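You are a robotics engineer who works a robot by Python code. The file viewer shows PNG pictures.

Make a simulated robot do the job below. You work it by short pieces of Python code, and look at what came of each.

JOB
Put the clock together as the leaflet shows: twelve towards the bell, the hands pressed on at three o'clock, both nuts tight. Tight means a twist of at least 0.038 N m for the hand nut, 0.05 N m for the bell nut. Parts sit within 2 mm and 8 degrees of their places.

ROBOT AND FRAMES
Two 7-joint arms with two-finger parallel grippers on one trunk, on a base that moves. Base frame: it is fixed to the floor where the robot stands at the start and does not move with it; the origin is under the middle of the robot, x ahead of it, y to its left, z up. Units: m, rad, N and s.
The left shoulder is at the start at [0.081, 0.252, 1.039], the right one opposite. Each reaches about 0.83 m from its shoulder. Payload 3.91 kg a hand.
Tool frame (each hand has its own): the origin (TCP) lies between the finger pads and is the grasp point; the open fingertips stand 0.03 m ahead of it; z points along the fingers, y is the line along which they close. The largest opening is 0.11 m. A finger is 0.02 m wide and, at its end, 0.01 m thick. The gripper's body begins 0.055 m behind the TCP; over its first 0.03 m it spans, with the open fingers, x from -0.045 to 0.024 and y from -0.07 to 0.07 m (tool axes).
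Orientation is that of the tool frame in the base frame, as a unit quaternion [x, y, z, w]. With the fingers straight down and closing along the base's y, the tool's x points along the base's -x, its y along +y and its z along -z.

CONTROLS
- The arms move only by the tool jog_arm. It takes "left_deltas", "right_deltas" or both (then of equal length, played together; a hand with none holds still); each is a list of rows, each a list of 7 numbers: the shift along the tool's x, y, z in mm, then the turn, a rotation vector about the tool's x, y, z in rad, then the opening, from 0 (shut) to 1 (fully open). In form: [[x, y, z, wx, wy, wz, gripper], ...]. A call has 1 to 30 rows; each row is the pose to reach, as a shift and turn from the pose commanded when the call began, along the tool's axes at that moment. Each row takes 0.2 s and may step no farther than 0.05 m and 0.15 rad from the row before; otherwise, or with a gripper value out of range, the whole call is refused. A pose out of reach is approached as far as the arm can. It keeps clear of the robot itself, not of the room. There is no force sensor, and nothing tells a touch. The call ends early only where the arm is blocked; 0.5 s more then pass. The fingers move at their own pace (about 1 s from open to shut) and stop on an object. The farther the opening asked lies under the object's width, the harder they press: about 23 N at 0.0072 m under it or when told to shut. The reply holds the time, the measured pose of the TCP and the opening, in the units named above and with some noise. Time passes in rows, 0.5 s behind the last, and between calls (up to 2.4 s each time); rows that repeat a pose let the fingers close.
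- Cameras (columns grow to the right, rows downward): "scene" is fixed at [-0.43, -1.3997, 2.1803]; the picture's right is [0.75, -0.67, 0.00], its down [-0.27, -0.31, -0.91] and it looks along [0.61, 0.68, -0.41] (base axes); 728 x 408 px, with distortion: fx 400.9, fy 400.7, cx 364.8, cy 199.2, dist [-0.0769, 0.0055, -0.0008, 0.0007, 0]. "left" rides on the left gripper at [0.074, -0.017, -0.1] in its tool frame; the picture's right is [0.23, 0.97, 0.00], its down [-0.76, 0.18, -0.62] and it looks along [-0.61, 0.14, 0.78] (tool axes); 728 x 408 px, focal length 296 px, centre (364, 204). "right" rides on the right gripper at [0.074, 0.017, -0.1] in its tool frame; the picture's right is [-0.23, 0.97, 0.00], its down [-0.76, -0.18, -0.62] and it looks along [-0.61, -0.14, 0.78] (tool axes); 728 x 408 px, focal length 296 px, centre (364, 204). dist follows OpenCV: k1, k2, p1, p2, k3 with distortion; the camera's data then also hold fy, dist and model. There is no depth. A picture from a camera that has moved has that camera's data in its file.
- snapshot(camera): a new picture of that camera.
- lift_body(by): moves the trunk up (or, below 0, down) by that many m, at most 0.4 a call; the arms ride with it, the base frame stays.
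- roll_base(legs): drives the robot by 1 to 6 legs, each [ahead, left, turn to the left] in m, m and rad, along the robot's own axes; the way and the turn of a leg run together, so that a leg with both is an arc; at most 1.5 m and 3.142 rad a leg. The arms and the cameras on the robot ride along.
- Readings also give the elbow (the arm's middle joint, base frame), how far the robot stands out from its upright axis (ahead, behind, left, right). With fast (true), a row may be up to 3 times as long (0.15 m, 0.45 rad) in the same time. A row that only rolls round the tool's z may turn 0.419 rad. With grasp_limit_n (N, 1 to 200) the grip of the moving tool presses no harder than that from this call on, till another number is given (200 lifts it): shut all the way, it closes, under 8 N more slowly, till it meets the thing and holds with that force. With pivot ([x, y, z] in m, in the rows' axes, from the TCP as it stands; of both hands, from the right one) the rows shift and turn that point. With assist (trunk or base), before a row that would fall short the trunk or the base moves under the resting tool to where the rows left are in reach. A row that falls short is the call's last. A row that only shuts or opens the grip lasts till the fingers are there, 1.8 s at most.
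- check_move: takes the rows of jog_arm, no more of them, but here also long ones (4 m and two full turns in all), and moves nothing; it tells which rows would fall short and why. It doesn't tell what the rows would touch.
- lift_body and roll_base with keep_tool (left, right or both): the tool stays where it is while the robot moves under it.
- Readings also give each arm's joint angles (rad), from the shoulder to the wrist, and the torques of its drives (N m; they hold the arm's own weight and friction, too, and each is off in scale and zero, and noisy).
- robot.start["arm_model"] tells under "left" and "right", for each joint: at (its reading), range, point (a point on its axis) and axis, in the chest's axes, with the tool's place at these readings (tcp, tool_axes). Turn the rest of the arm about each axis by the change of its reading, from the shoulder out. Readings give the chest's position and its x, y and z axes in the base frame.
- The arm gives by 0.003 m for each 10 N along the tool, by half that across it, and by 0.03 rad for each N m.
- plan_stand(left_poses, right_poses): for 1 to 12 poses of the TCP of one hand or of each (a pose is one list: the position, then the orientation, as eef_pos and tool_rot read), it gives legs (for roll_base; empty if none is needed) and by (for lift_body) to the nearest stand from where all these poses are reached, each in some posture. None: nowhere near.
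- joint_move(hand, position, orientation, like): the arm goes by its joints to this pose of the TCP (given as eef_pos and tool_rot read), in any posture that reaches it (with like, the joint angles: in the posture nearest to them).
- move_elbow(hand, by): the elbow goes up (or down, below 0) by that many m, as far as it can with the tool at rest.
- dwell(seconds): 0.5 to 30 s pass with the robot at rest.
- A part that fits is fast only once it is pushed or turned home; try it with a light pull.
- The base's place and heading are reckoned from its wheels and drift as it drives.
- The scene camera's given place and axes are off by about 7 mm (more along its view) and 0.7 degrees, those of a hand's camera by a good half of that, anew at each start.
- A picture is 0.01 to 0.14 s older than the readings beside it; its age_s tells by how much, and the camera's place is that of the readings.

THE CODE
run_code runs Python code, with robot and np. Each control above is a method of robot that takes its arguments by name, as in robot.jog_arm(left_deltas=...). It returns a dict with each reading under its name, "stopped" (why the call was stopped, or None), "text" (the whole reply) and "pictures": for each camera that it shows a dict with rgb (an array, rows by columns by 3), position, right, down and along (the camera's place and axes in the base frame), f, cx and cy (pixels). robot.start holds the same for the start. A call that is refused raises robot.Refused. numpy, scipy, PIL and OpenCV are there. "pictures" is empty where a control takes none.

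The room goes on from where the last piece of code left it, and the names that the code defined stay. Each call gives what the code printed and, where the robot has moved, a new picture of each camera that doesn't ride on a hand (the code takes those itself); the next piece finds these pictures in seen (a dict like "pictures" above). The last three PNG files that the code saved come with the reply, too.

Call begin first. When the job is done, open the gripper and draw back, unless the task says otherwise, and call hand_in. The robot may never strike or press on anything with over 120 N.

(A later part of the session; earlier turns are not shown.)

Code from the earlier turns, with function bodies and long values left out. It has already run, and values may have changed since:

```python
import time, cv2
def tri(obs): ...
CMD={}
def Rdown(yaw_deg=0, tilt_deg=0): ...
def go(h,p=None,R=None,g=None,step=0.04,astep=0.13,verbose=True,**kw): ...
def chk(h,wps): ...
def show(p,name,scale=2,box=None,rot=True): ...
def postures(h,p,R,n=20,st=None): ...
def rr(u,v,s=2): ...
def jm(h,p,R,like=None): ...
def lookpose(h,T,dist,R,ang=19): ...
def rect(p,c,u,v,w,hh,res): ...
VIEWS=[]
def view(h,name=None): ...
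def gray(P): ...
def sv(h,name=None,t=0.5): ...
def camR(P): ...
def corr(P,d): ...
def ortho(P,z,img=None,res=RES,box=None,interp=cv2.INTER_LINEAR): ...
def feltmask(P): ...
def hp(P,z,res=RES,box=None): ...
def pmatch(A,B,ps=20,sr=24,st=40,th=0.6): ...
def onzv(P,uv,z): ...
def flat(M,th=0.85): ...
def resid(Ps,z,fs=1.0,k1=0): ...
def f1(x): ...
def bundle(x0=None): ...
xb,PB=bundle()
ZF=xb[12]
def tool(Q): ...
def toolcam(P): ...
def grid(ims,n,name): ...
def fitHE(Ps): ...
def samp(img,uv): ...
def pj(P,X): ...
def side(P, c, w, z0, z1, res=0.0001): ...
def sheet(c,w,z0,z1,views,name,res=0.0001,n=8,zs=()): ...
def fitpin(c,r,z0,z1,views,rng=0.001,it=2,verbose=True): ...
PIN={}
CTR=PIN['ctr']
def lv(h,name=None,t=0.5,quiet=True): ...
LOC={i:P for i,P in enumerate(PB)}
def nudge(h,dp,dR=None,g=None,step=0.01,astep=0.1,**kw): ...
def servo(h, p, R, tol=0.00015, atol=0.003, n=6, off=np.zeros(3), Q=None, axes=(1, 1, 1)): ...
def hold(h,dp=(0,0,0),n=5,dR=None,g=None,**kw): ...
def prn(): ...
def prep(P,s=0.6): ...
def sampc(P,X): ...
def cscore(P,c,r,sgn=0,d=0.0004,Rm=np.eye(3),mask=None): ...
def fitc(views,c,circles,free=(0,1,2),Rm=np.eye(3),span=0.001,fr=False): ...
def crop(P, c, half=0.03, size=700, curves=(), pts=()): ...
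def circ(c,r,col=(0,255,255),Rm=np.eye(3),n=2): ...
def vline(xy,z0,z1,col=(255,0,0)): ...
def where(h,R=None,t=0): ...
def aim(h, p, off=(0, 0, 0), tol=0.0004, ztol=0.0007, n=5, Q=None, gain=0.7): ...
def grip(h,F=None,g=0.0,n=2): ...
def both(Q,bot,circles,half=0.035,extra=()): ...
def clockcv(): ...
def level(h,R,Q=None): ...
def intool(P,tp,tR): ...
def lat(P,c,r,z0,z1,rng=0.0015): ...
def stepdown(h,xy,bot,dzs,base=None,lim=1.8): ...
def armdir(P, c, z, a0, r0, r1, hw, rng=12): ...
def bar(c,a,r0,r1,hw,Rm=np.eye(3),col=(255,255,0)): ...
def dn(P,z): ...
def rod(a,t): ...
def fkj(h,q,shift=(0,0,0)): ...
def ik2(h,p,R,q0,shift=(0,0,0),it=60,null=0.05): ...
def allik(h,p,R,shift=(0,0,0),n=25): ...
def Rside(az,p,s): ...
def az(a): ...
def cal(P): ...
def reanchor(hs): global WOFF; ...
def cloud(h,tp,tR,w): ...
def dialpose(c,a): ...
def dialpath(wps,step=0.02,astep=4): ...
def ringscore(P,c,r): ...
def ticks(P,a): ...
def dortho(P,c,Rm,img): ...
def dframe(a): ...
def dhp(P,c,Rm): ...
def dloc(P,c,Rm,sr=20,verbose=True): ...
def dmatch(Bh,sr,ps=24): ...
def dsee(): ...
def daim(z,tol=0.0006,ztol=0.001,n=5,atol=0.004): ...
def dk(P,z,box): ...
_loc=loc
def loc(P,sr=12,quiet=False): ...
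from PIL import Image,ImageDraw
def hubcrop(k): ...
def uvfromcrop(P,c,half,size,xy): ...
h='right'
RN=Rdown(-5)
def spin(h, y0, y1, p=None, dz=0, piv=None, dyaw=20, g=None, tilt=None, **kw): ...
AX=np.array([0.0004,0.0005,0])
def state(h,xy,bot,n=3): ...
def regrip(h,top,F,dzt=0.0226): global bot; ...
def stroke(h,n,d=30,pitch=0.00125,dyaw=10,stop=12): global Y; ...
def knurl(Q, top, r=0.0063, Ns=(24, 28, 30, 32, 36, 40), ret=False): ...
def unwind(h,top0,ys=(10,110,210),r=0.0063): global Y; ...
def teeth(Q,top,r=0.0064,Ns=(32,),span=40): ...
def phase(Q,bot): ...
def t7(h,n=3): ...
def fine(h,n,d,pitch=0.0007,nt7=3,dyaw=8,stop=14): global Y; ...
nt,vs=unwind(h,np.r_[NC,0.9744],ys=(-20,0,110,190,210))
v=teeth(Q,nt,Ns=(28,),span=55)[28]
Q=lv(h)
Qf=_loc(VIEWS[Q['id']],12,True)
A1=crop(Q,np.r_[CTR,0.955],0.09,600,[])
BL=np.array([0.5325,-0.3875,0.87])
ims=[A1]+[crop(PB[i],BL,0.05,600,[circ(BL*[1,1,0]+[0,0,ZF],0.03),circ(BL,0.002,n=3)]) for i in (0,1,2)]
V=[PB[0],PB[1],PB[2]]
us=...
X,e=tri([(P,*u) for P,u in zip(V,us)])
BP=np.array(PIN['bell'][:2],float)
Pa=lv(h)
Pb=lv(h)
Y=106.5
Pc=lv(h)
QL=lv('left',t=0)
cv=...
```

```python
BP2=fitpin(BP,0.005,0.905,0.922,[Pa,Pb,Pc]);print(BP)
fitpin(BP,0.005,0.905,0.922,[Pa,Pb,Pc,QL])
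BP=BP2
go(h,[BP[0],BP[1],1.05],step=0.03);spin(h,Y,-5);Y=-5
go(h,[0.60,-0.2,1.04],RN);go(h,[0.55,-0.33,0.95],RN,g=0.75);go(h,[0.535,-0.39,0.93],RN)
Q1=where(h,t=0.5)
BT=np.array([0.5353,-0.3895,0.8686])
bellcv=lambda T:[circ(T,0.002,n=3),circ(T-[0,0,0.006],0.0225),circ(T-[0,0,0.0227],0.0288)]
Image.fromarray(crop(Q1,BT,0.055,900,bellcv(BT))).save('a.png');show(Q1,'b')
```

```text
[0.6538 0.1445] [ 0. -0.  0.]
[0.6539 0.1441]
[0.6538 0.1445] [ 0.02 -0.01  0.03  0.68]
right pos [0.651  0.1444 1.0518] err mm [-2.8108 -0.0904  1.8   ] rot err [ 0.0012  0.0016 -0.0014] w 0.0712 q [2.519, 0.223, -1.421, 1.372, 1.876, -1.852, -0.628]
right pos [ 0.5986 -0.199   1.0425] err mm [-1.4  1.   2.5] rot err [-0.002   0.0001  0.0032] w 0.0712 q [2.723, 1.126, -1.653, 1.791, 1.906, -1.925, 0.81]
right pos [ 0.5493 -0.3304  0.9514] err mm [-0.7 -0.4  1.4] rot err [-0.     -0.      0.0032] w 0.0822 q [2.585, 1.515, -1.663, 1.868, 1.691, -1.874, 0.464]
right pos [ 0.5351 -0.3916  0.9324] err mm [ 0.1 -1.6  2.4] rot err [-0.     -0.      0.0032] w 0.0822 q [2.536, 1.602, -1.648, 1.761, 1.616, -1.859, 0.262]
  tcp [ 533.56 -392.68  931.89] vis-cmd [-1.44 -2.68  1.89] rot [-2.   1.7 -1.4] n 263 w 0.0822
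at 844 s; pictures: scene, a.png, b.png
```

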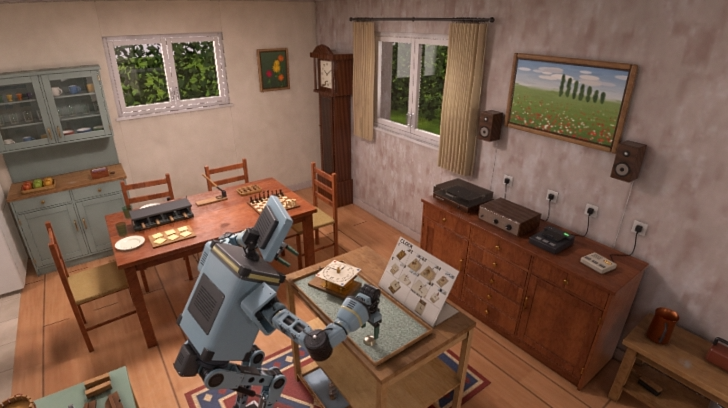

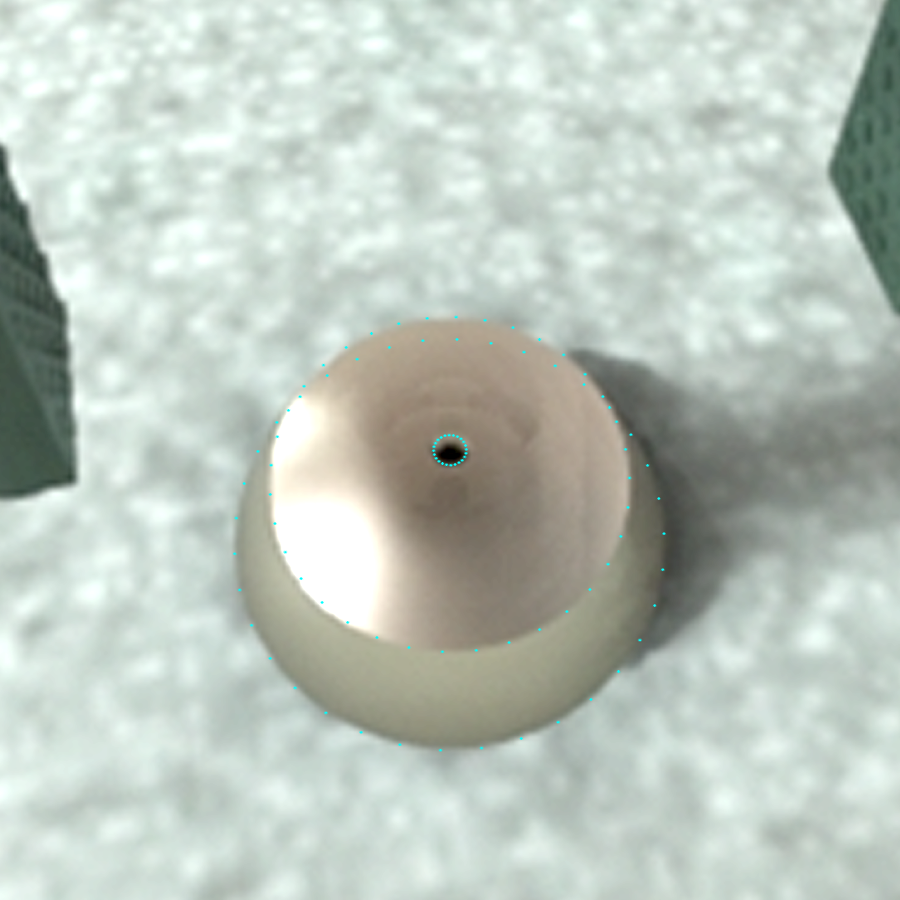

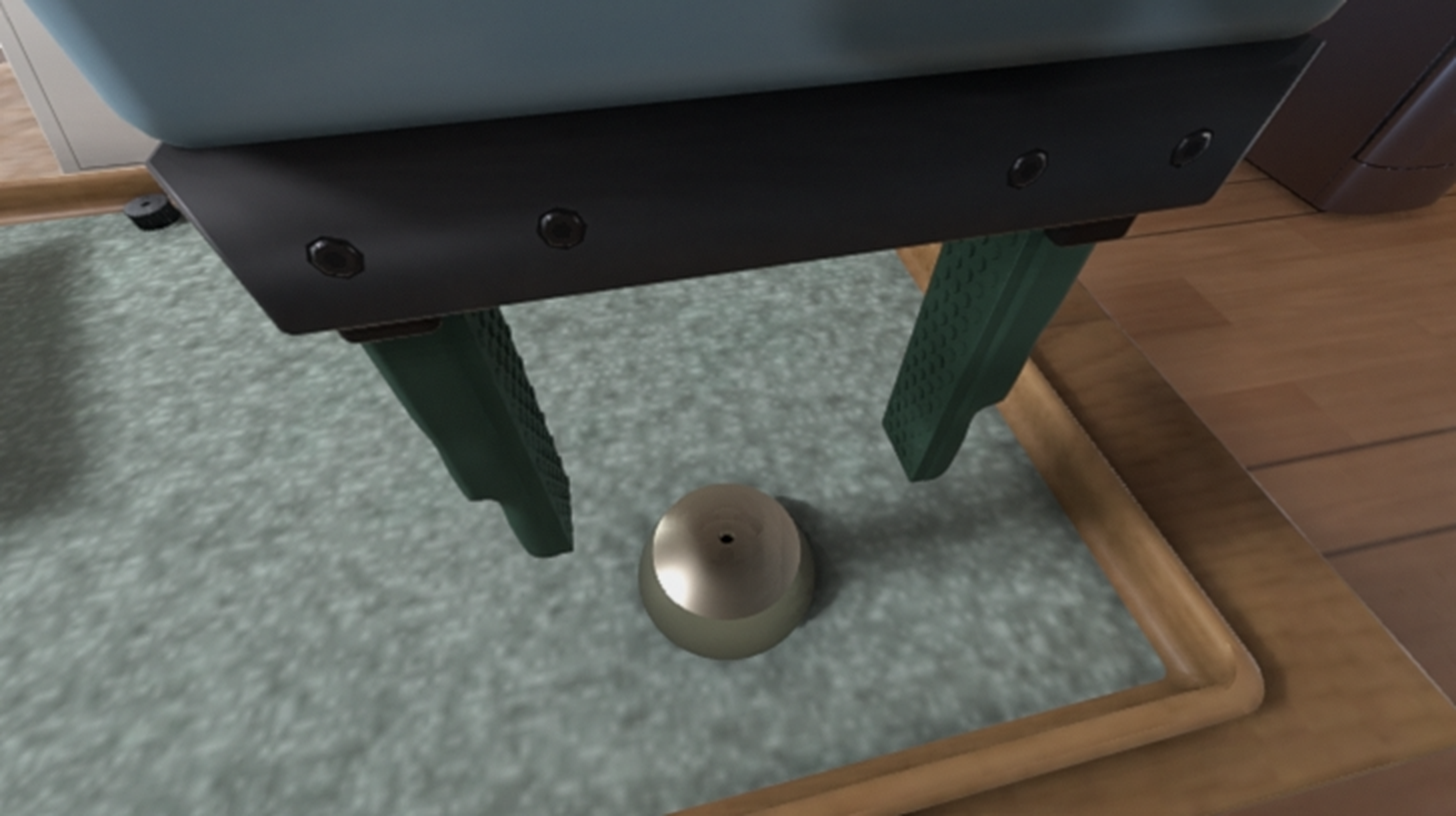

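```python
BT=fitc([Q1,PB[1],PB[0]],BT,[(0,0.002,0),(-0.006,0.0225,0)],span=0.0004)
level(h,RN,Q1)
Q=aim(h,[BT[0],BT[1],0.90],AX,tol=0.001,n=2)
Q=aim(h,[BT[0],BT[1],0.882],AX,tol=0.001,n=2)
level(h,RN,Q)
Q=aim(h,[BT[0],BT[1],0.8776],AX,tol=0.0005,ztol=0.0005,n=5,gain=0.6)
grip(h,g=0.6,n=2);grip(h,12,n=5);hold(h,n=4)
Qg=where(h);tp,tR=tool(Qg)
T=fitc([Qg],BT,[(0,0.002,0),(-0.006,0.0225,0)],free=(0,1),span=0.0004);off=tR.inv().apply(T-tp);print('off',off*1000)
nudge(h,[0,0,0.006],step=0.002);hold(h,n=4)
Q2=where(h);tp,tR=tool(Q2);T2=tp+tR.apply(off)
grid([crop(Qg,T,0.05,750,bellcv(T)),crop(Q2,T2,0.05,750,bellcv(T2))],2,'a')
```

```text
fit [ 535.18 -389.5   868.34] [ 2.  22.5] 0.683
  level [ 2.  -1.7  1.4]
  aim err [  1.93   2.56 -31.96] n 263
  aim err [ 1.1  -1.58  1.17] n 176
  aim err [ 0.17  0.46 -0.01] n 178
  aim err [  0.18   0.46 -18.01] n 177
  aim err [-0.19  0.32 -0.5 ] n 116
  level [ 1.9 -1.4  1.3]
  aim err [-0.18  0.34 -4.99] n 119
  aim err [0.37 0.13 0.29] n 103
width 0.0663
width 0.0561
  tcp [ 535.12 -390.22  877.32] vis-cmd [-2.91 -2.    1.11] rot [ 0.6 -1.2 -4.1] n 98 w 0.0561
fit [ 535.4  -389.33  868.34] [ 2.  22.5] 0.626
off [-0.1677  0.8693  8.984 ]
  tcp [ 535.41 -389.93  883.45] vis-cmd [-2.62 -1.71  1.24] rot [ 0.6 -1.1 -4.2] n 114 w 0.0561
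at 856 s; pictures: scene, a.png
```

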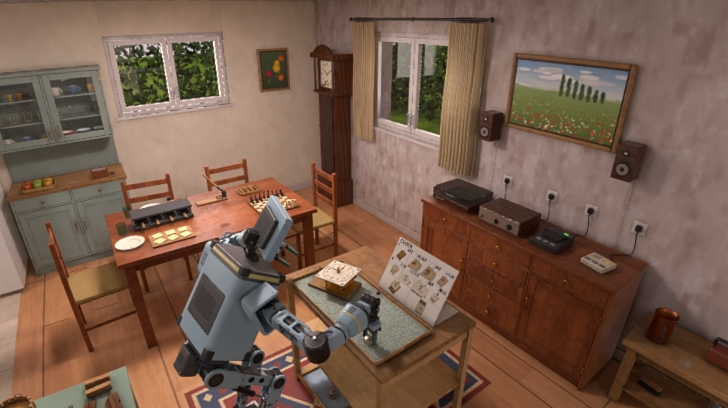

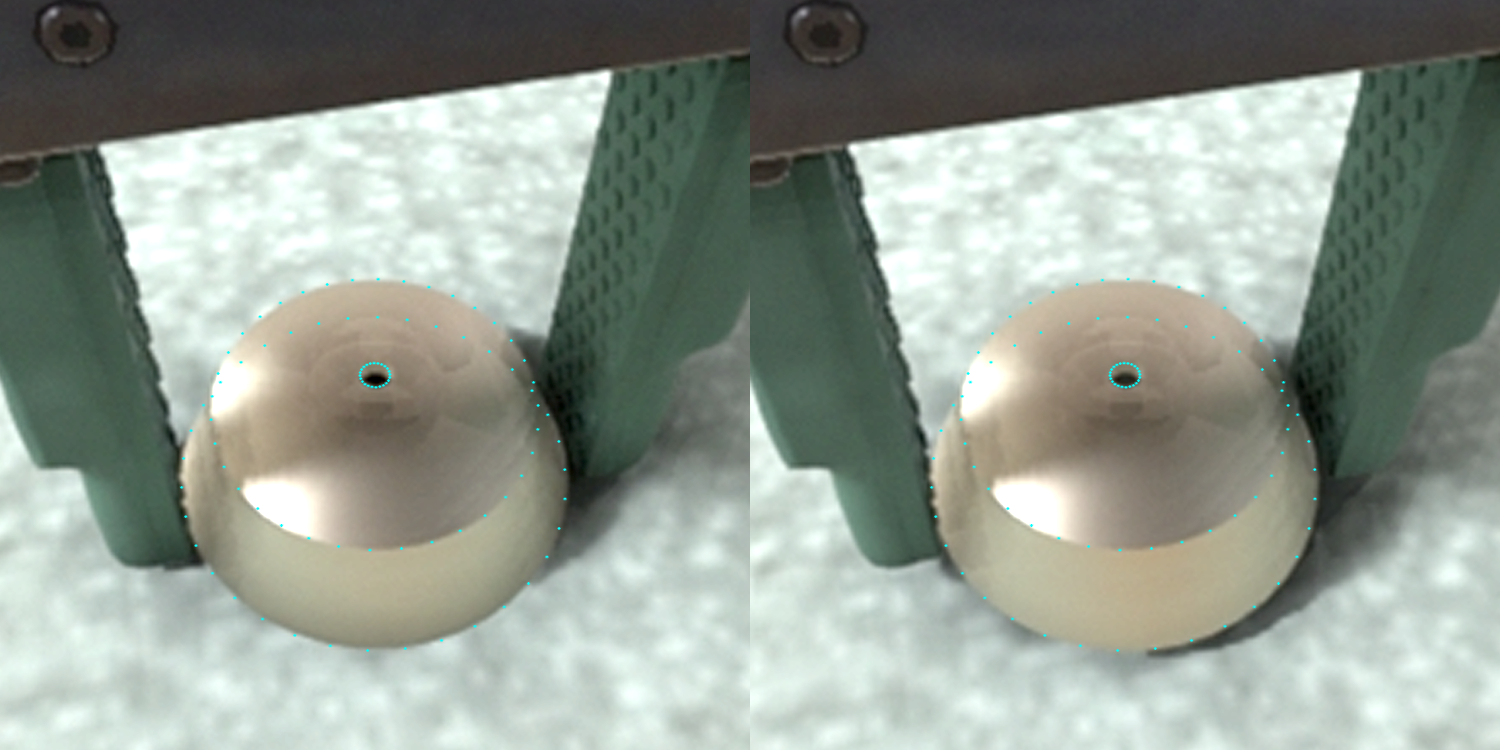

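```python
robot.dwell(seconds=5)
def belloff(Q):
    tp,tR=tool(Q);T=fitc([Q],tp+tR.apply(off),[(0,0.002,0),(-0.006,0.0225,0)],free=(0,1),span=0.0003);return tR.inv().apply(T-tp)*1000
Q3=where(h);o3=belloff(Q3);print(o3,belloff(Q2))
assert np.abs(o3-off*1000).max()<0.3
go(h,[0.545,-0.37,0.92],step=0.012,verbose=False)
go(h,[0.57,-0.27,0.97],step=0.02,verbose=False)
go(h,[0.58,-0.17,1.01],step=0.02)
Q4=where(h);print(belloff(Q4))
spin(h,Y,106.5,dyaw=10);Y=106.5
go(h,[0.58,0.0,1.015],step=0.02,verbose=False)
go(h,[0.615,0.12,1.012],step=0.02,verbose=False)
go(h,[BP[0]+0.002,BP[1]+0.001,1.0],step=0.015)
Q=where(h,Rdown(Y),t=0.5);print(belloff(Q))
tp,tR=tool(Q);T=tp+tR.apply(off);QL=lv('left',t=0)
post=[circ(np.r_[BP,0.929],0.005,n=2),circ(np.r_[BP,0.943],0.0003,n=6)]
grid([crop(Q,T,0.06,750,bellcv(T)+post),crop(QL,T-[0,0,0.03],0.06,750,bellcv(T)+post)],2,'a')
```

```text
tcp [ 535.41 -389.92  883.42] vis-cmd [-2.62 -1.7   1.21] rot [ 0.6 -0.9 -4.1] n 115 w 0.0561
fit [ 535.65 -388.98  874.44] [ 2.  22.5] 0.586
fit [ 535.7  -388.99  874.47] [ 2.  22.5] 0.582
[-0.115   0.9175  8.9841] [-0.1717  0.9197  8.9843]
right pos [ 0.5801 -0.1705  1.0121] err mm [ 0.1 -0.5  2.1] rot err [0.     0.0009 0.0005] w 0.0561 q [2.545, 1.154, -1.497, 1.95, 1.881, -1.894, 0.951]
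  tcp [ 578.43 -171.75 1011.51] vis-cmd [-1.57 -1.75  1.51] rot [-0.5 -1.2 -4.8] n 401 w 0.0561
fit [ 578.05 -170.82 1002.53] [ 2.  22.5] 0.809
[0.4961 0.8627 8.9814]
right pos [0.6546 0.1456 0.9997] err mm [-1.2108  0.1096 -0.3   ] rot err [-0.0007  0.0006  0.0047] w 0.0561 q [2.477, 0.255, -1.522, 1.463, 1.859, -1.723, -0.616]
  tcp [654.5  143.48 998.96] vis-cmd [-1.31 -2.01 -1.04] rot [ 6.7 -3.1  1.3] n (241, 79) w 0.0561
fit [653.81 143.65 989.97] [ 2.  22.5] 0.664
[-0.3145  0.655   8.9859]
at 874 s; pictures: scene, a.png
```

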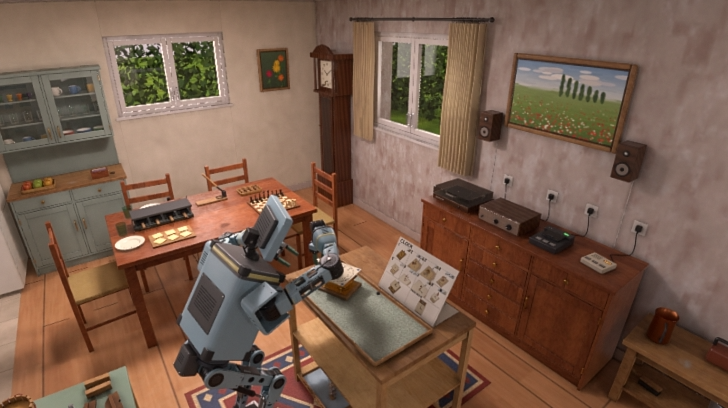

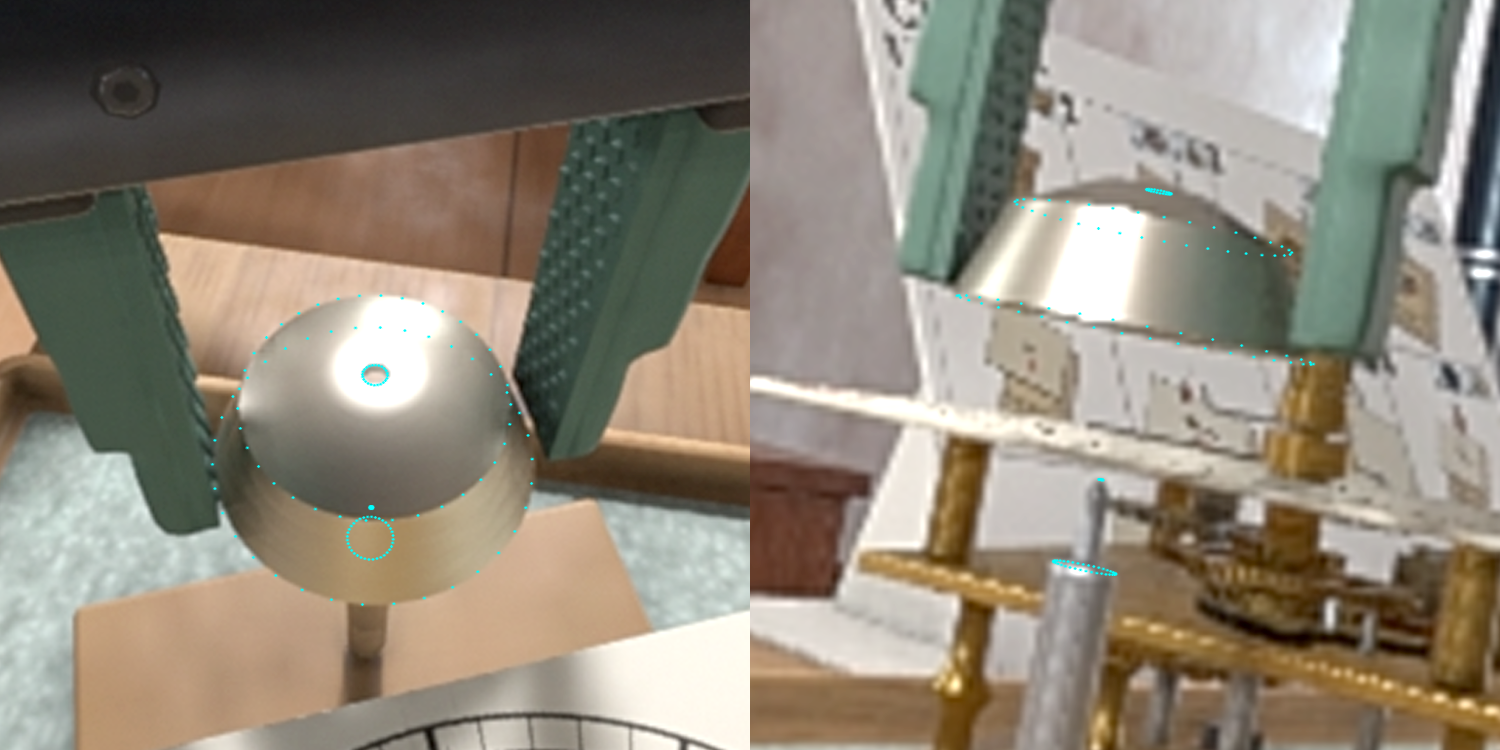

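```python
off=np.array([-0.0002,0.00075,0.00898])
def cmp(Q):
    Qf=_loc(VIEWS[Q['id']],12,True);print('   n',Q.get('n'),'felt-only tcp diff',np.round((tool(Qf)[0]-tool(Q)[0])*1000,2),Qf['ok'])
cmp(Q)
Q=aim(h,[*BP,0.975],off,tol=0.001,n=2);cmp(Q)
level(h,Rdown(Y),Q)
Q=aim(h,[*BP,0.960],off,tol=0.001,n=2);cmp(Q)
Q=aim(h,[*BP,0.9495],off,tol=0.0004,n=5,gain=0.6);cmp(Q)
Q=where(h,Rdown(Y),t=0.5);print(belloff(Q))
tp,tR=tool(Q);T=tp+tR.apply(off);QL=lv('left',t=0)
post=[circ(np.r_[BP,0.929],0.005,n=2),circ(np.r_[BP,0.943],0.0003,n=6),circ(np.r_[BP,0.866],0.005,n=2)]
grid([crop(Q,T,0.06,750,bellcv(T)+post),crop(QL,T-[0,0,0.02],0.05,750,bellcv(T)+post)],2,'a')
```

```text
n (241, 79) felt-only tcp diff [ 0.17  0.86 -0.06] True
  aim err [  0.05   0.93 -14.91] n (248, 79)
  aim err [-1.15 -1.06 -1.5 ] n (213, 75)
  aim err [0.79 0.57 0.45] n (193, 79)
   n (193, 79) felt-only tcp diff [0.2  0.87 0.01] True
  level [-6.4  3.5 -1.3]
  aim err [  0.35   0.44 -15.22] n (195, 77)
  aim err [0.36 0.07 0.61] n (160, 80)
   n (160, 80) felt-only tcp diff [0.62 1.03 0.04] True
  aim err [ 0.38  0.08 -9.92] n (162, 80)
  aim err [-0.07  0.33 -0.74] n (147, 79)
  aim err [-0.24  0.34  0.59] n (146, 80)
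  aim err [ 0.46 -0.24  0.02] n (150, 77)
  aim err [ 0.51 -0.3  -0.15] n (149, 78)
  aim err [-0.31  0.32  0.19] n (150, 80)
   n (150, 80) felt-only tcp diff [ 0.5   0.76 -0.02] True
  tcp [654.89 144.16 958.19] vis-cmd [-0.93 -1.8  -0.08] rot [-0.   2.5  1.2] n (146, 83) w 0.0561
fit [654.13 144.27 949.21] [ 2.  22.5] 0.692
[-0.3147  0.6689  8.9799]
at 881 s; pictures: scene, a.png
```

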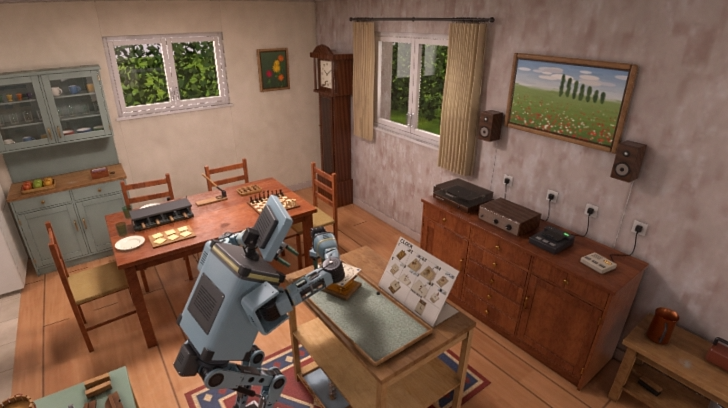

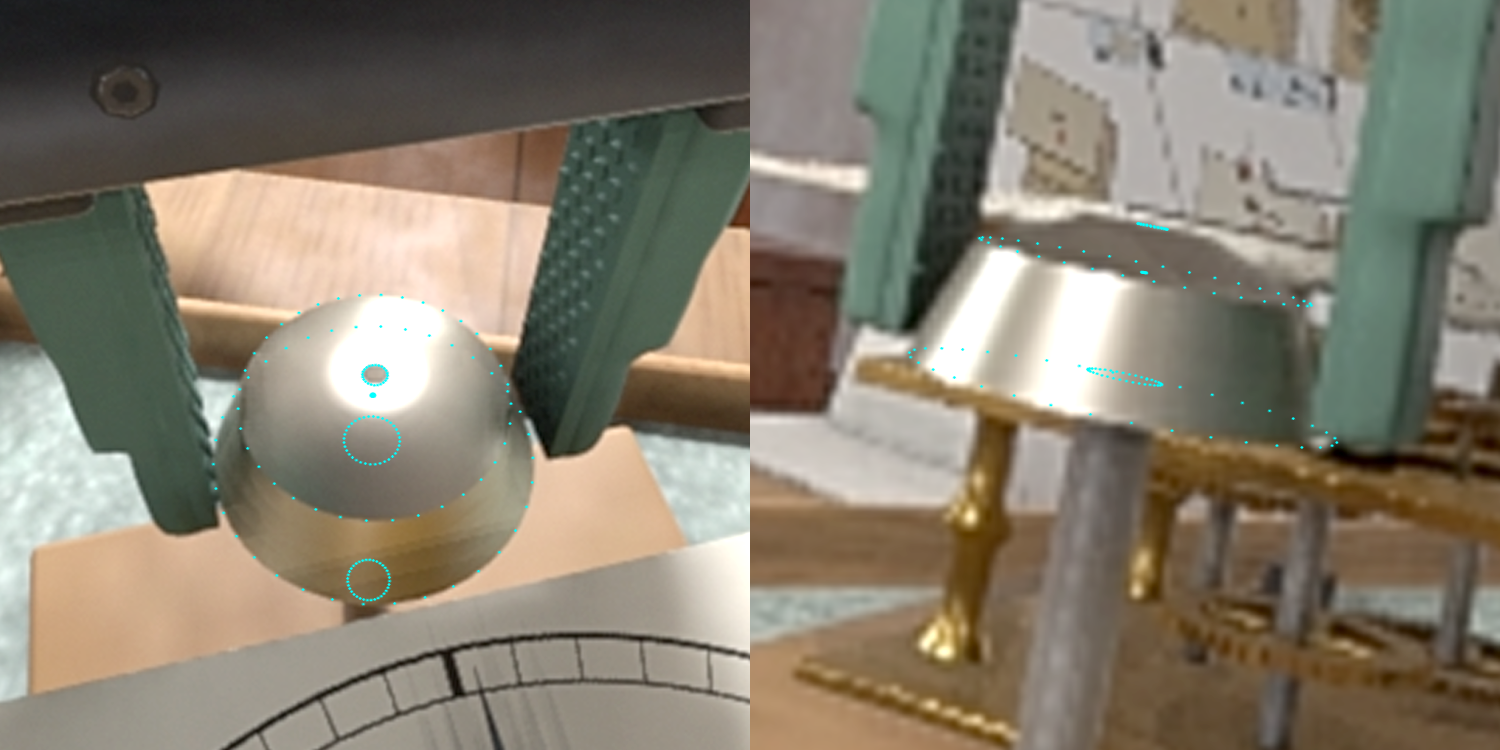

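```python
hold(h,[-0.0004,-0.0001,0],n=2)
Q=stepdown(h,BP,off,[1.2]*7,base=-0.2,lim=1.3)
tp,tR=tool(Q);T=tp+tR.apply(off);QL=lv('left',t=0)
grid([crop(Q,T,0.04,750,bellcv(T)+post),crop(QL,T-[0,0,0.015],0.05,750,bellcv(T)+post)],2,'a')
```

```text
bottom z 948.98 lat [-0.29 -1.13] vis-cmd [-1.1  -2.48  0.89] rot [ 2.1  1.9 -0.3] w 0.0561 tq [18.16, 1.18, 6.78, -1.22]
  bottom z 947.12 lat [-0.31  0.2 ] vis-cmd [-1.12 -1.15  0.23] rot [ 2.   2.1 -0.5] w 0.0561 tq [18.14, 0.55, 6.7, -1.61]
  bottom z 946.67 lat [ 0.55 -0.53] vis-cmd [-0.26 -1.88  0.98] rot [2.4 2.1 0. ] w 0.0561 tq [18.08, 1.02, 6.42, -1.18]
  bottom z 944.93 lat [ 0.54 -0.39] vis-cmd [-0.27 -1.74  0.43] rot [2.5 2.3 0.1] w 0.0561 tq [18.48, 1.36, 6.6, -1.19]
  bottom z 944.44 lat [ 0.29 -0.99] vis-cmd [-0.52 -2.34  1.15] rot [ 2.6  1.9 -0.5] w 0.0561 tq [18.2, 0.36, 6.59, -1.6]
  resistance
at 885 s; pictures: scene, a.png
```

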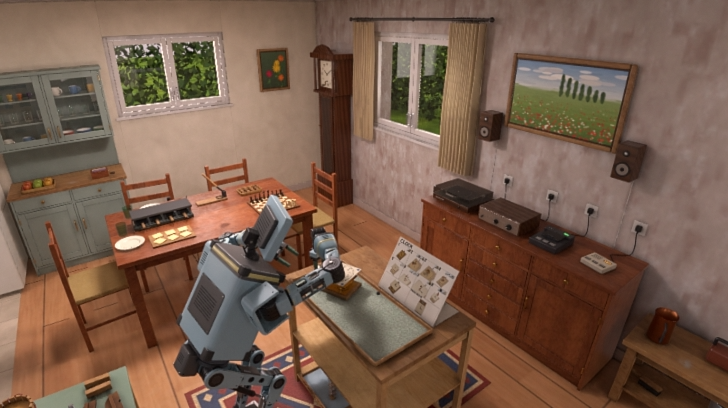

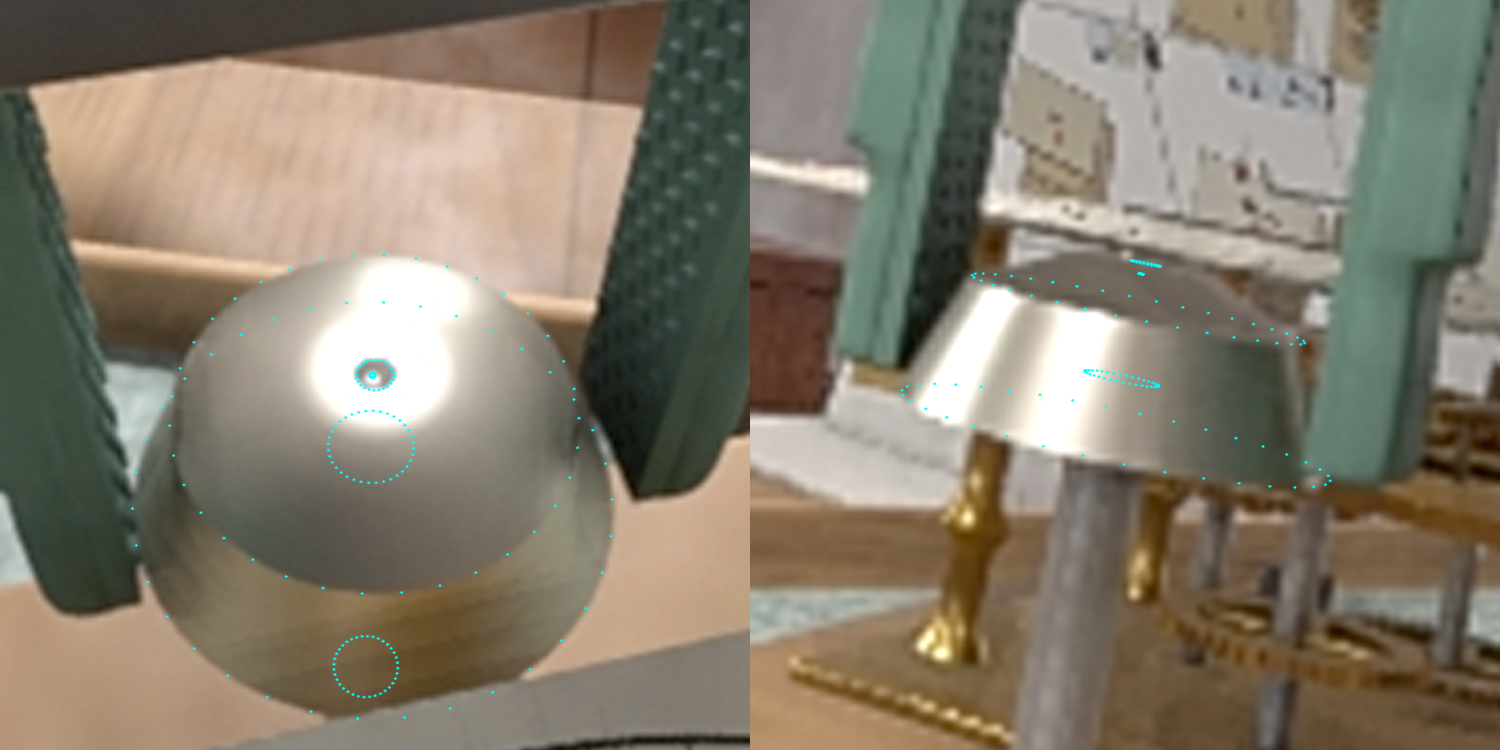

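```python
Q=stepdown(h,BP,off,[1.2]*14,base=0.6,lim=1.3)
tp,tR=tool(Q);T=tp+tR.apply(off);QL=lv('left',t=0)
grid([crop(Q,T,0.04,750,bellcv(T)+post),crop(QL,T-[0,0,0.01],0.05,750,bellcv(T)+post)],2,'a')
```

```text
bottom z 942.91 lat [ 0.26 -0.72] vis-cmd [-0.55 -2.07  0.82] rot [ 2.3  2.4 -0.1] w 0.0561 tq [17.99, 1.11, 6.39, -1.07]
  bottom z 942.29 lat [ 0.27 -0.7 ] vis-cmd [-0.54 -2.04  1.39] rot [ 2.1  2.  -0.5] w 0.0561 tq [17.98, 1.04, 6.5, -1.19]
  bottom z 940.58 lat [ 0.28 -0.64] vis-cmd [-0.53 -1.99  0.89] rot [ 2.1  1.9 -0.4] w 0.0561 tq [18.62, 1.32, 6.73, -1.29]
  bottom z 939.19 lat [ 0.3 -0.6] vis-cmd [-0.51 -1.94  0.69] rot [ 2.1  2.1 -0.3] w 0.0561 tq [18.38, 1.29, 6.54, -1.12]
  bottom z 938.05 lat [ 0.39 -0.04] vis-cmd [-0.41 -1.38  0.76] rot [ 2.   2.5 -0.2] w 0.056 tq [19.15, 1.33, 6.95, -1.2]
  bottom z 936.92 lat [ 0.4  -0.15] vis-cmd [-0.41 -1.49  0.83] rot [ 2.2  1.5 -0.2] w 0.056 tq [18.24, 1.45, 6.63, -1.27]
  bottom z 936.50 lat [ 0.39 -0.17] vis-cmd [-0.42 -1.51  1.6 ] rot [ 2.4  2.  -0.3] w 0.056 tq [18.09, 1.15, 6.53, -1.16]
  bottom z 935.06 lat [ 0.42 -0.18] vis-cmd [-0.4  -1.53  1.37] rot [ 2.   1.6 -0.5] w 0.056 tq [18.6, 1.36, 6.73, -1.24]
  bottom z 933.72 lat [ 0.4  -0.21] vis-cmd [-0.41 -1.56  1.22] rot [ 2.3  1.5 -0.3] w 0.056 tq [18.54, 1.23, 6.72, -1.24]
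  bottom z 932.54 lat [ 0.4  -0.16] vis-cmd [-0.41 -1.51  1.25] rot [ 2.4  1.8 -0.1] w 0.056 tq [18.51, 0.91, 6.5, -1.38]
  bottom z 932.53 lat [ 0.41 -0.16] vis-cmd [-0.4  -1.51  2.44] rot [ 2.5  1.4 -0.3] w 0.056 tq [17.08, 0.59, 5.69, -1.19]
  resistance
at 891 s; pictures: scene, a.png
```

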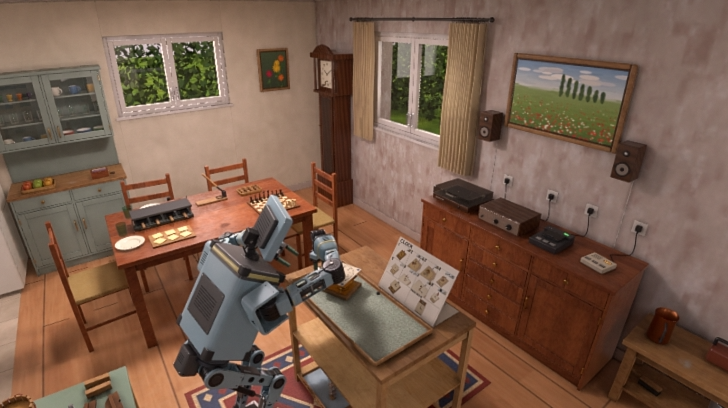

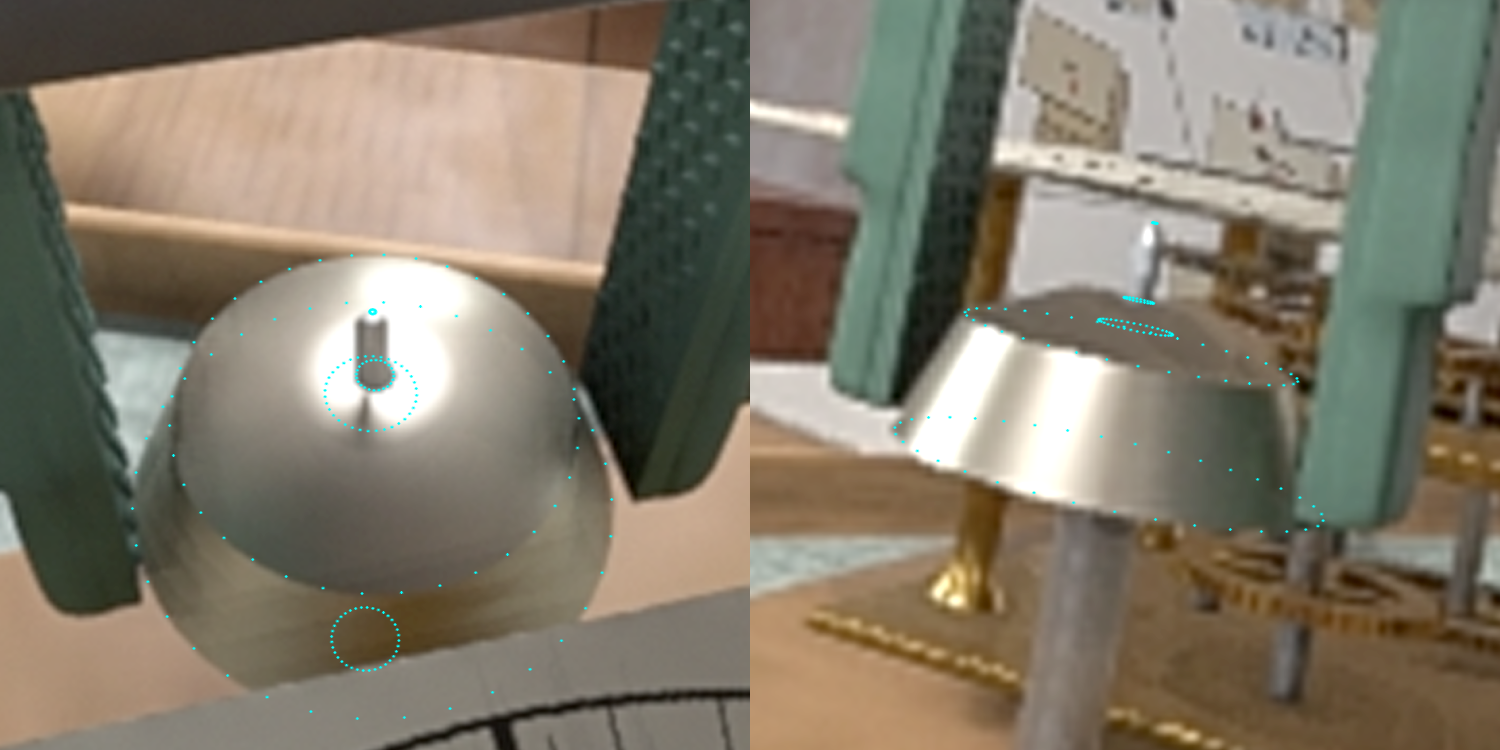

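```python
hold(h,[0,0,0.001],n=2);grip(h,g=0.58,n=2);grip(h,g=0.68,n=2)
nudge(h,[0,0,0.02],step=0.005);nudge(h,[0,0,0.04],step=0.015)
Qb=lv(h);QL=lv('left',t=0)
BTP=fitc([Qb],np.r_[BP,0.9325],[(-0.006,0.0225,0),(-0.0227,0.0288,0)],free=(0,1),span=0.0004)
A=[crop(Qb,BTP,0.045,600,bellcv(BTP)),crop(QL,BTP-[0,0,0.01],0.045,600,[])]
go(h,[BP[0],BP[1],1.05],step=0.03,verbose=False);spin(h,Y,-5);Y=-5
go(h,[0.68,-0.10,1.05],RN,g=0.32,verbose=False);go(h,[0.76,-0.17,1.0],RN,verbose=False);go(h,[0.795,-0.168,0.95],RN,step=0.02)
Q1=where(h,t=0.5)
KN=np.array([0.809,-0.164,0.856])
KN=fitc([Q1,PB[9],PB[10],PB[11]],KN,[(0,0.002,0)],span=0.0005)
KN2=fitc([Q1,PB[9],PB[10],PB[11]],KN,[(0,0.0092,0)],span=0.0005,fr=True)
A+=[crop(Q1,KN,0.03,600,[circ(KN,0.002,n=3),circ(KN,0.0093,n=2),circ(KN*[1,1,0]+[0,0,ZF],0.0093,n=2)])]
o,_=ortho(Q1,ZF,res=0.0001,box=(0.78,0.84,-0.194,-0.134),interp=cv2.INTER_CUBIC);o=np.clip(o*1.5,0,255).astype(np.uint8)
for x in np.arange(0.785,0.84,0.005):
    for y in np.arange(-0.189,-0.134,0.005): cv2.circle(o,(int(round((-0.134-y)/0.0001)),int(round((0.84-x)/0.0001))),2,(255,0,0),-1)
grid(A+[o],2,'a');show(Q1,'b')
```

```text
width 0.0641
width 0.0754
fit [654.3  144.48 932.5 ] [22.5 28.8] 0.501
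right pos [ 0.7942 -0.1673  0.9522] err mm [-0.8  0.7  2.2] rot err [-0.0018  0.0041  0.0012] w 0.0354 q [2.491, 0.606, -1.855, 0.969, 1.841, -1.644, 0.431]
  tcp [ 793.39 -170.23  951.67] vis-cmd [-1.61 -2.23  1.67] rot [-2.3  0.9 -2.5] n 208 w 0.0354
fit [ 809.68 -164.31  855.6 ] [2.] 0.894
fit [ 809.47 -164.06  854.65] [9.64] 0.599
at 903 s; pictures: scene, a.png, b.png
```

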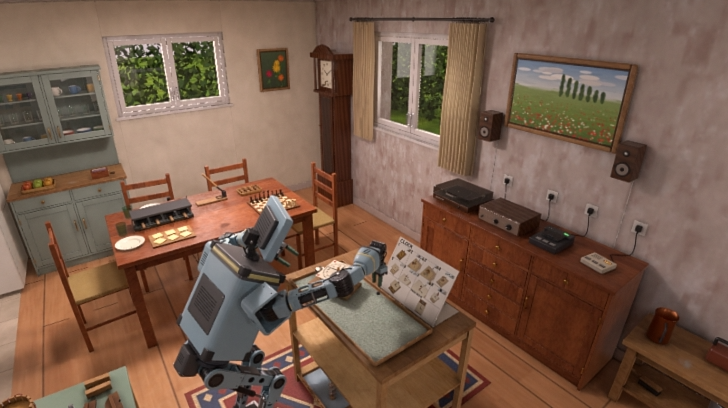

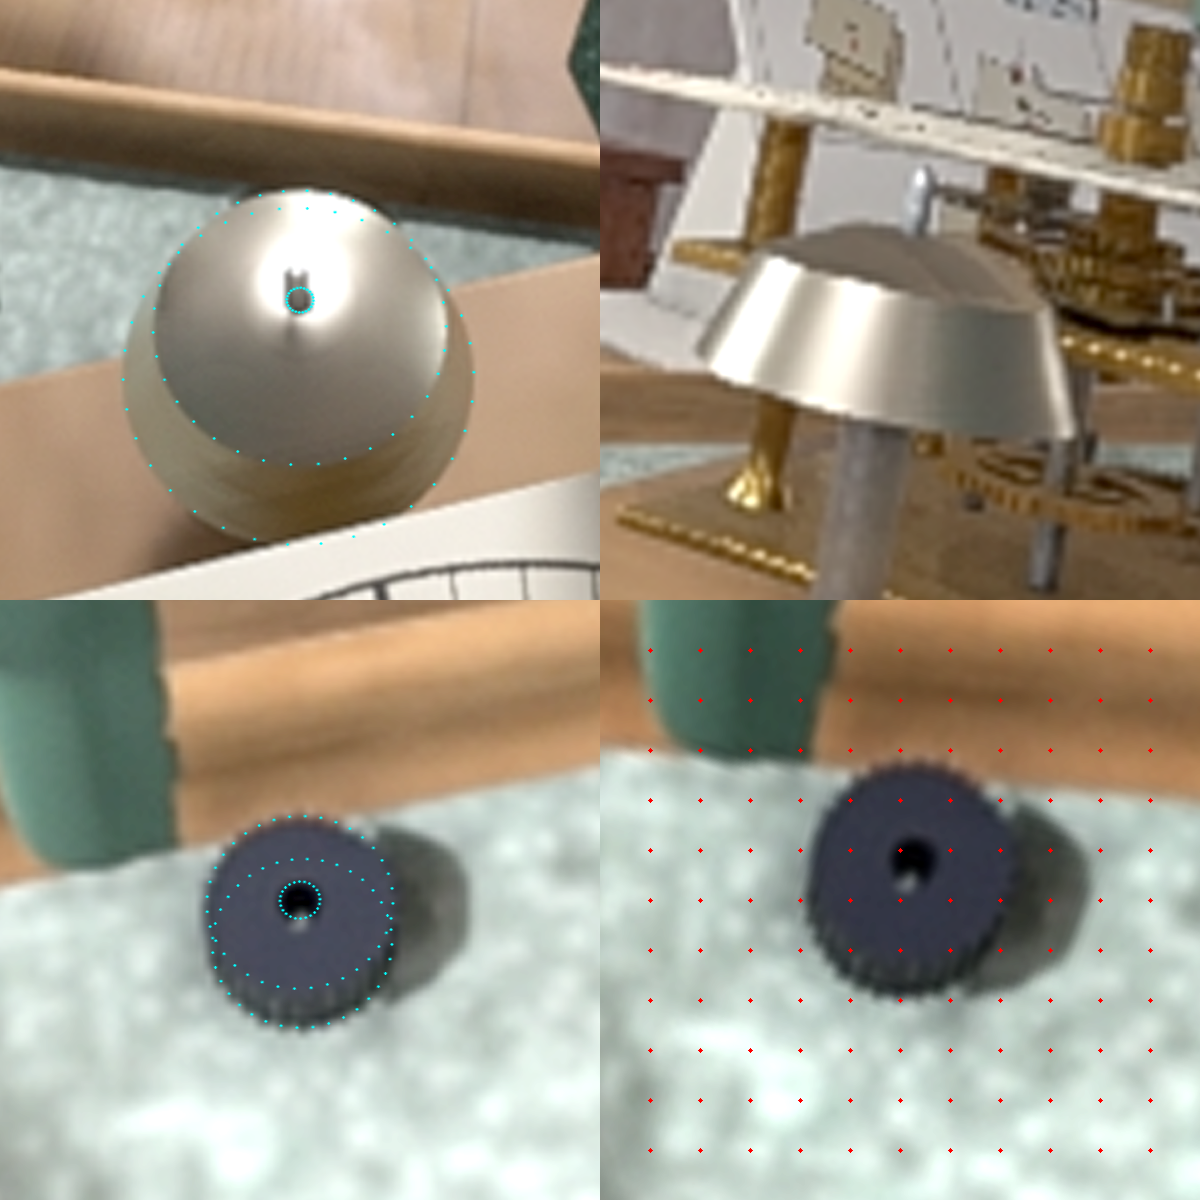

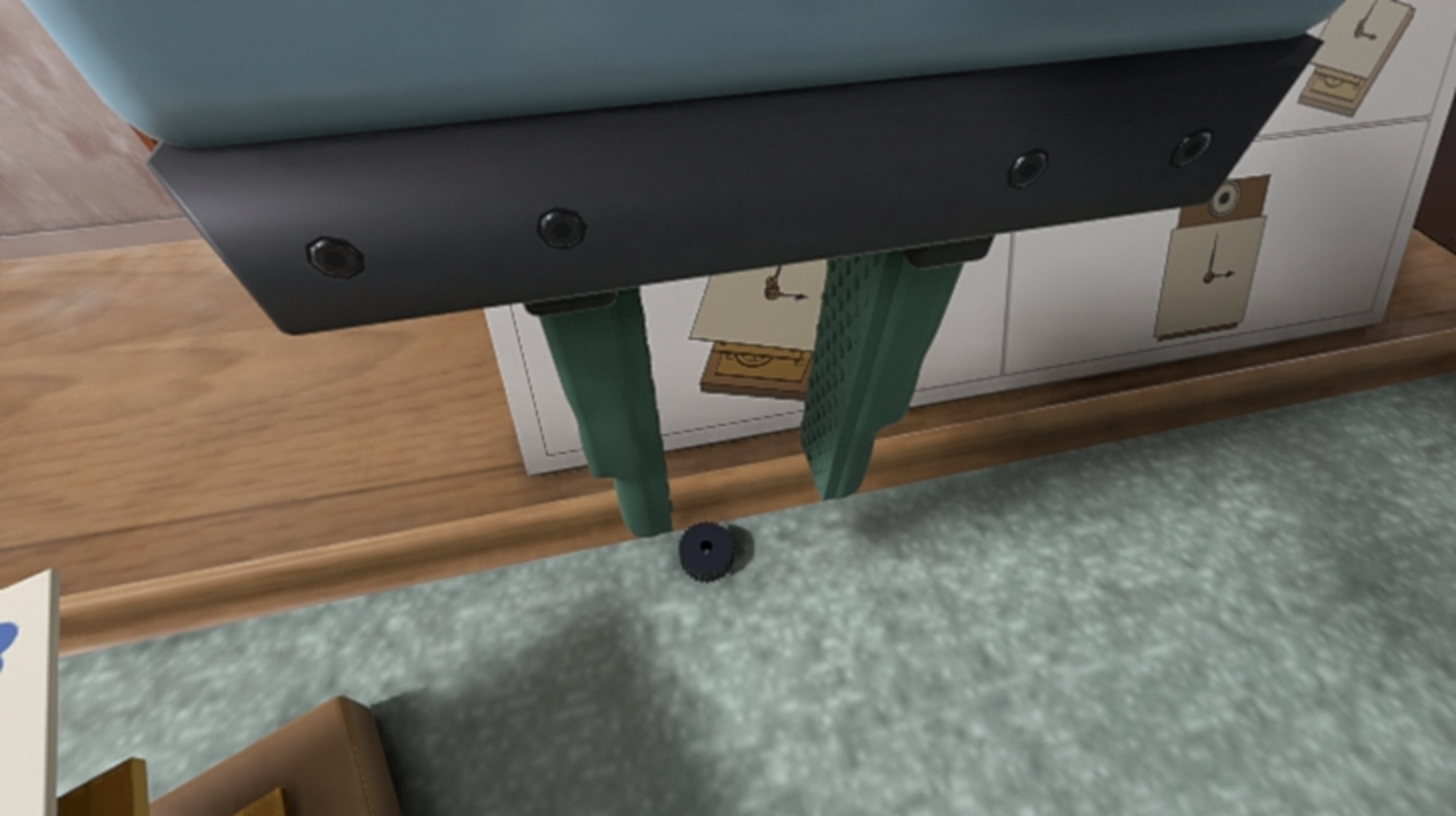

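```python
KN=np.array([0.8096,-0.1642,0.8556]);KH=0.0097
level(h,RN,Q1)
Q=aim(h,[KN[0]-0.001,KN[1],0.905],AX,tol=0.001,n=2)
k2=fitc([Q,Q1,PB[9],PB[10],PB[11]],KN,[(0,0.002,0)],span=0.0004)
level(h,RN,Q)
Q=aim(h,[KN[0]-0.0005,KN[1],0.892],AX,tol=0.0008,n=2)
Q=stepdown(h,KN[:2],AX,[4,4,3],base=(tool(Q)[0]-CMD[h][0])[2]*1000,lim=2.2)
Q=aim(h,[KN[0],KN[1],0.8785],AX,tol=0.0004,ztol=0.0005,n=5,gain=0.6)
Qo=where(h,t=0.5)
k3=fitc([Qo],KN,[(0,0.002,0)],free=(0,1),span=0.0004)
grip(h,12,n=4);hold(h,n=4)
Qg=where(h);tp,tR=tool(Qg)
T=fitc([Qg],KN,[(0,0.002,0)],free=(0,1),span=0.0004);off=tR.inv().apply(T-tp);print('off',off*1000,tR.inv().apply(KN-tp)*1000)
nudge(h,[0,0,0.012],step=0.003);nudge(h,[-0.01,0,0.04],step=0.01)
Q2=where(h,t=0.5);tp,tR=tool(Q2);T2=tp+tR.apply(off)
kcv=lambda T:[circ(T,0.002,n=3),circ(T,0.0095,n=2),circ(T-[0,0,KH],0.0095,n=2)]
grid([crop(Qo,KN,0.025,600,kcv(KN)),crop(Qg,T,0.025,600,kcv(T)),crop(Q2,T2,0.025,600,kcv(T2))],3,'a')
```

```text
level [ 2.3 -0.9  2.5]
  aim err [ 15.56   5.53 -46.7 ] n 208
  aim err [0.83 0.11 0.19] n 153
fit [ 809.54 -164.31  855.59] [2.] 0.957
  level [ 2.3 -0.9  2.8]
  aim err [  0.83   0.68 -12.13] n 148
  aim err [-0.34 -0.47  0.18] n 141
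  bottom z 888.22 lat [-0.71  0.01] vis-cmd [-2.15 -2.93  1.05] rot [-7.   2.7 -7.7] w 0.0354 tq [20.33, -1.72, 4.73, -1.64]
  bottom z 884.14 lat [-1.3   1.01] vis-cmd [-2.75 -1.94  0.98] rot [-7.2  2.4 -6.9] w 0.0354 tq [20.28, -0.74, 4.71, -1.33]
  bottom z 880.46 lat [0.01 1.06] vis-cmd [-1.43 -1.89  0.29] rot [-6.6  2.8 -8. ] w 0.0354 tq [20.69, -0.77, 4.72, -1.1]
  aim err [-0.02 -1.06 -1.95] n 133
  aim err [ 0.1   0.39 -0.92] n 130
  aim err [-0.67 -0.19  0.16] n 129
  aim err [0.14 0.4  0.23] n 131
  aim err [0.11 0.5  0.06] n 131
  aim err [0.1  0.53 0.07] n 131
  tcp [ 809.83 -165.25  878.38] vis-cmd [-1.35 -3.06  0.45] rot [-6.9  2.5 -7.9] n 131 w 0.0354
fit [ 809.49 -164.28  855.6 ] [2.] 1.287
width 0.0192
  tcp [ 809.39 -165.09  879.1 ] vis-cmd [-1.8  -2.9   1.17] rot [-2.5 -1.9 -0.7] n 136 w 0.0192
fit [ 809.72 -164.52  855.6 ] [2.] 1.125
off [-0.197   0.5443 23.5062] [-0.056   0.8523 23.5065]
  tcp [ 799.25 -164.18  931.17] vis-cmd [-1.93 -1.98  1.23] rot [-2.4 -1.8 -0.9] n 191 w 0.0192
at 918 s; pictures: scene, a.png
```

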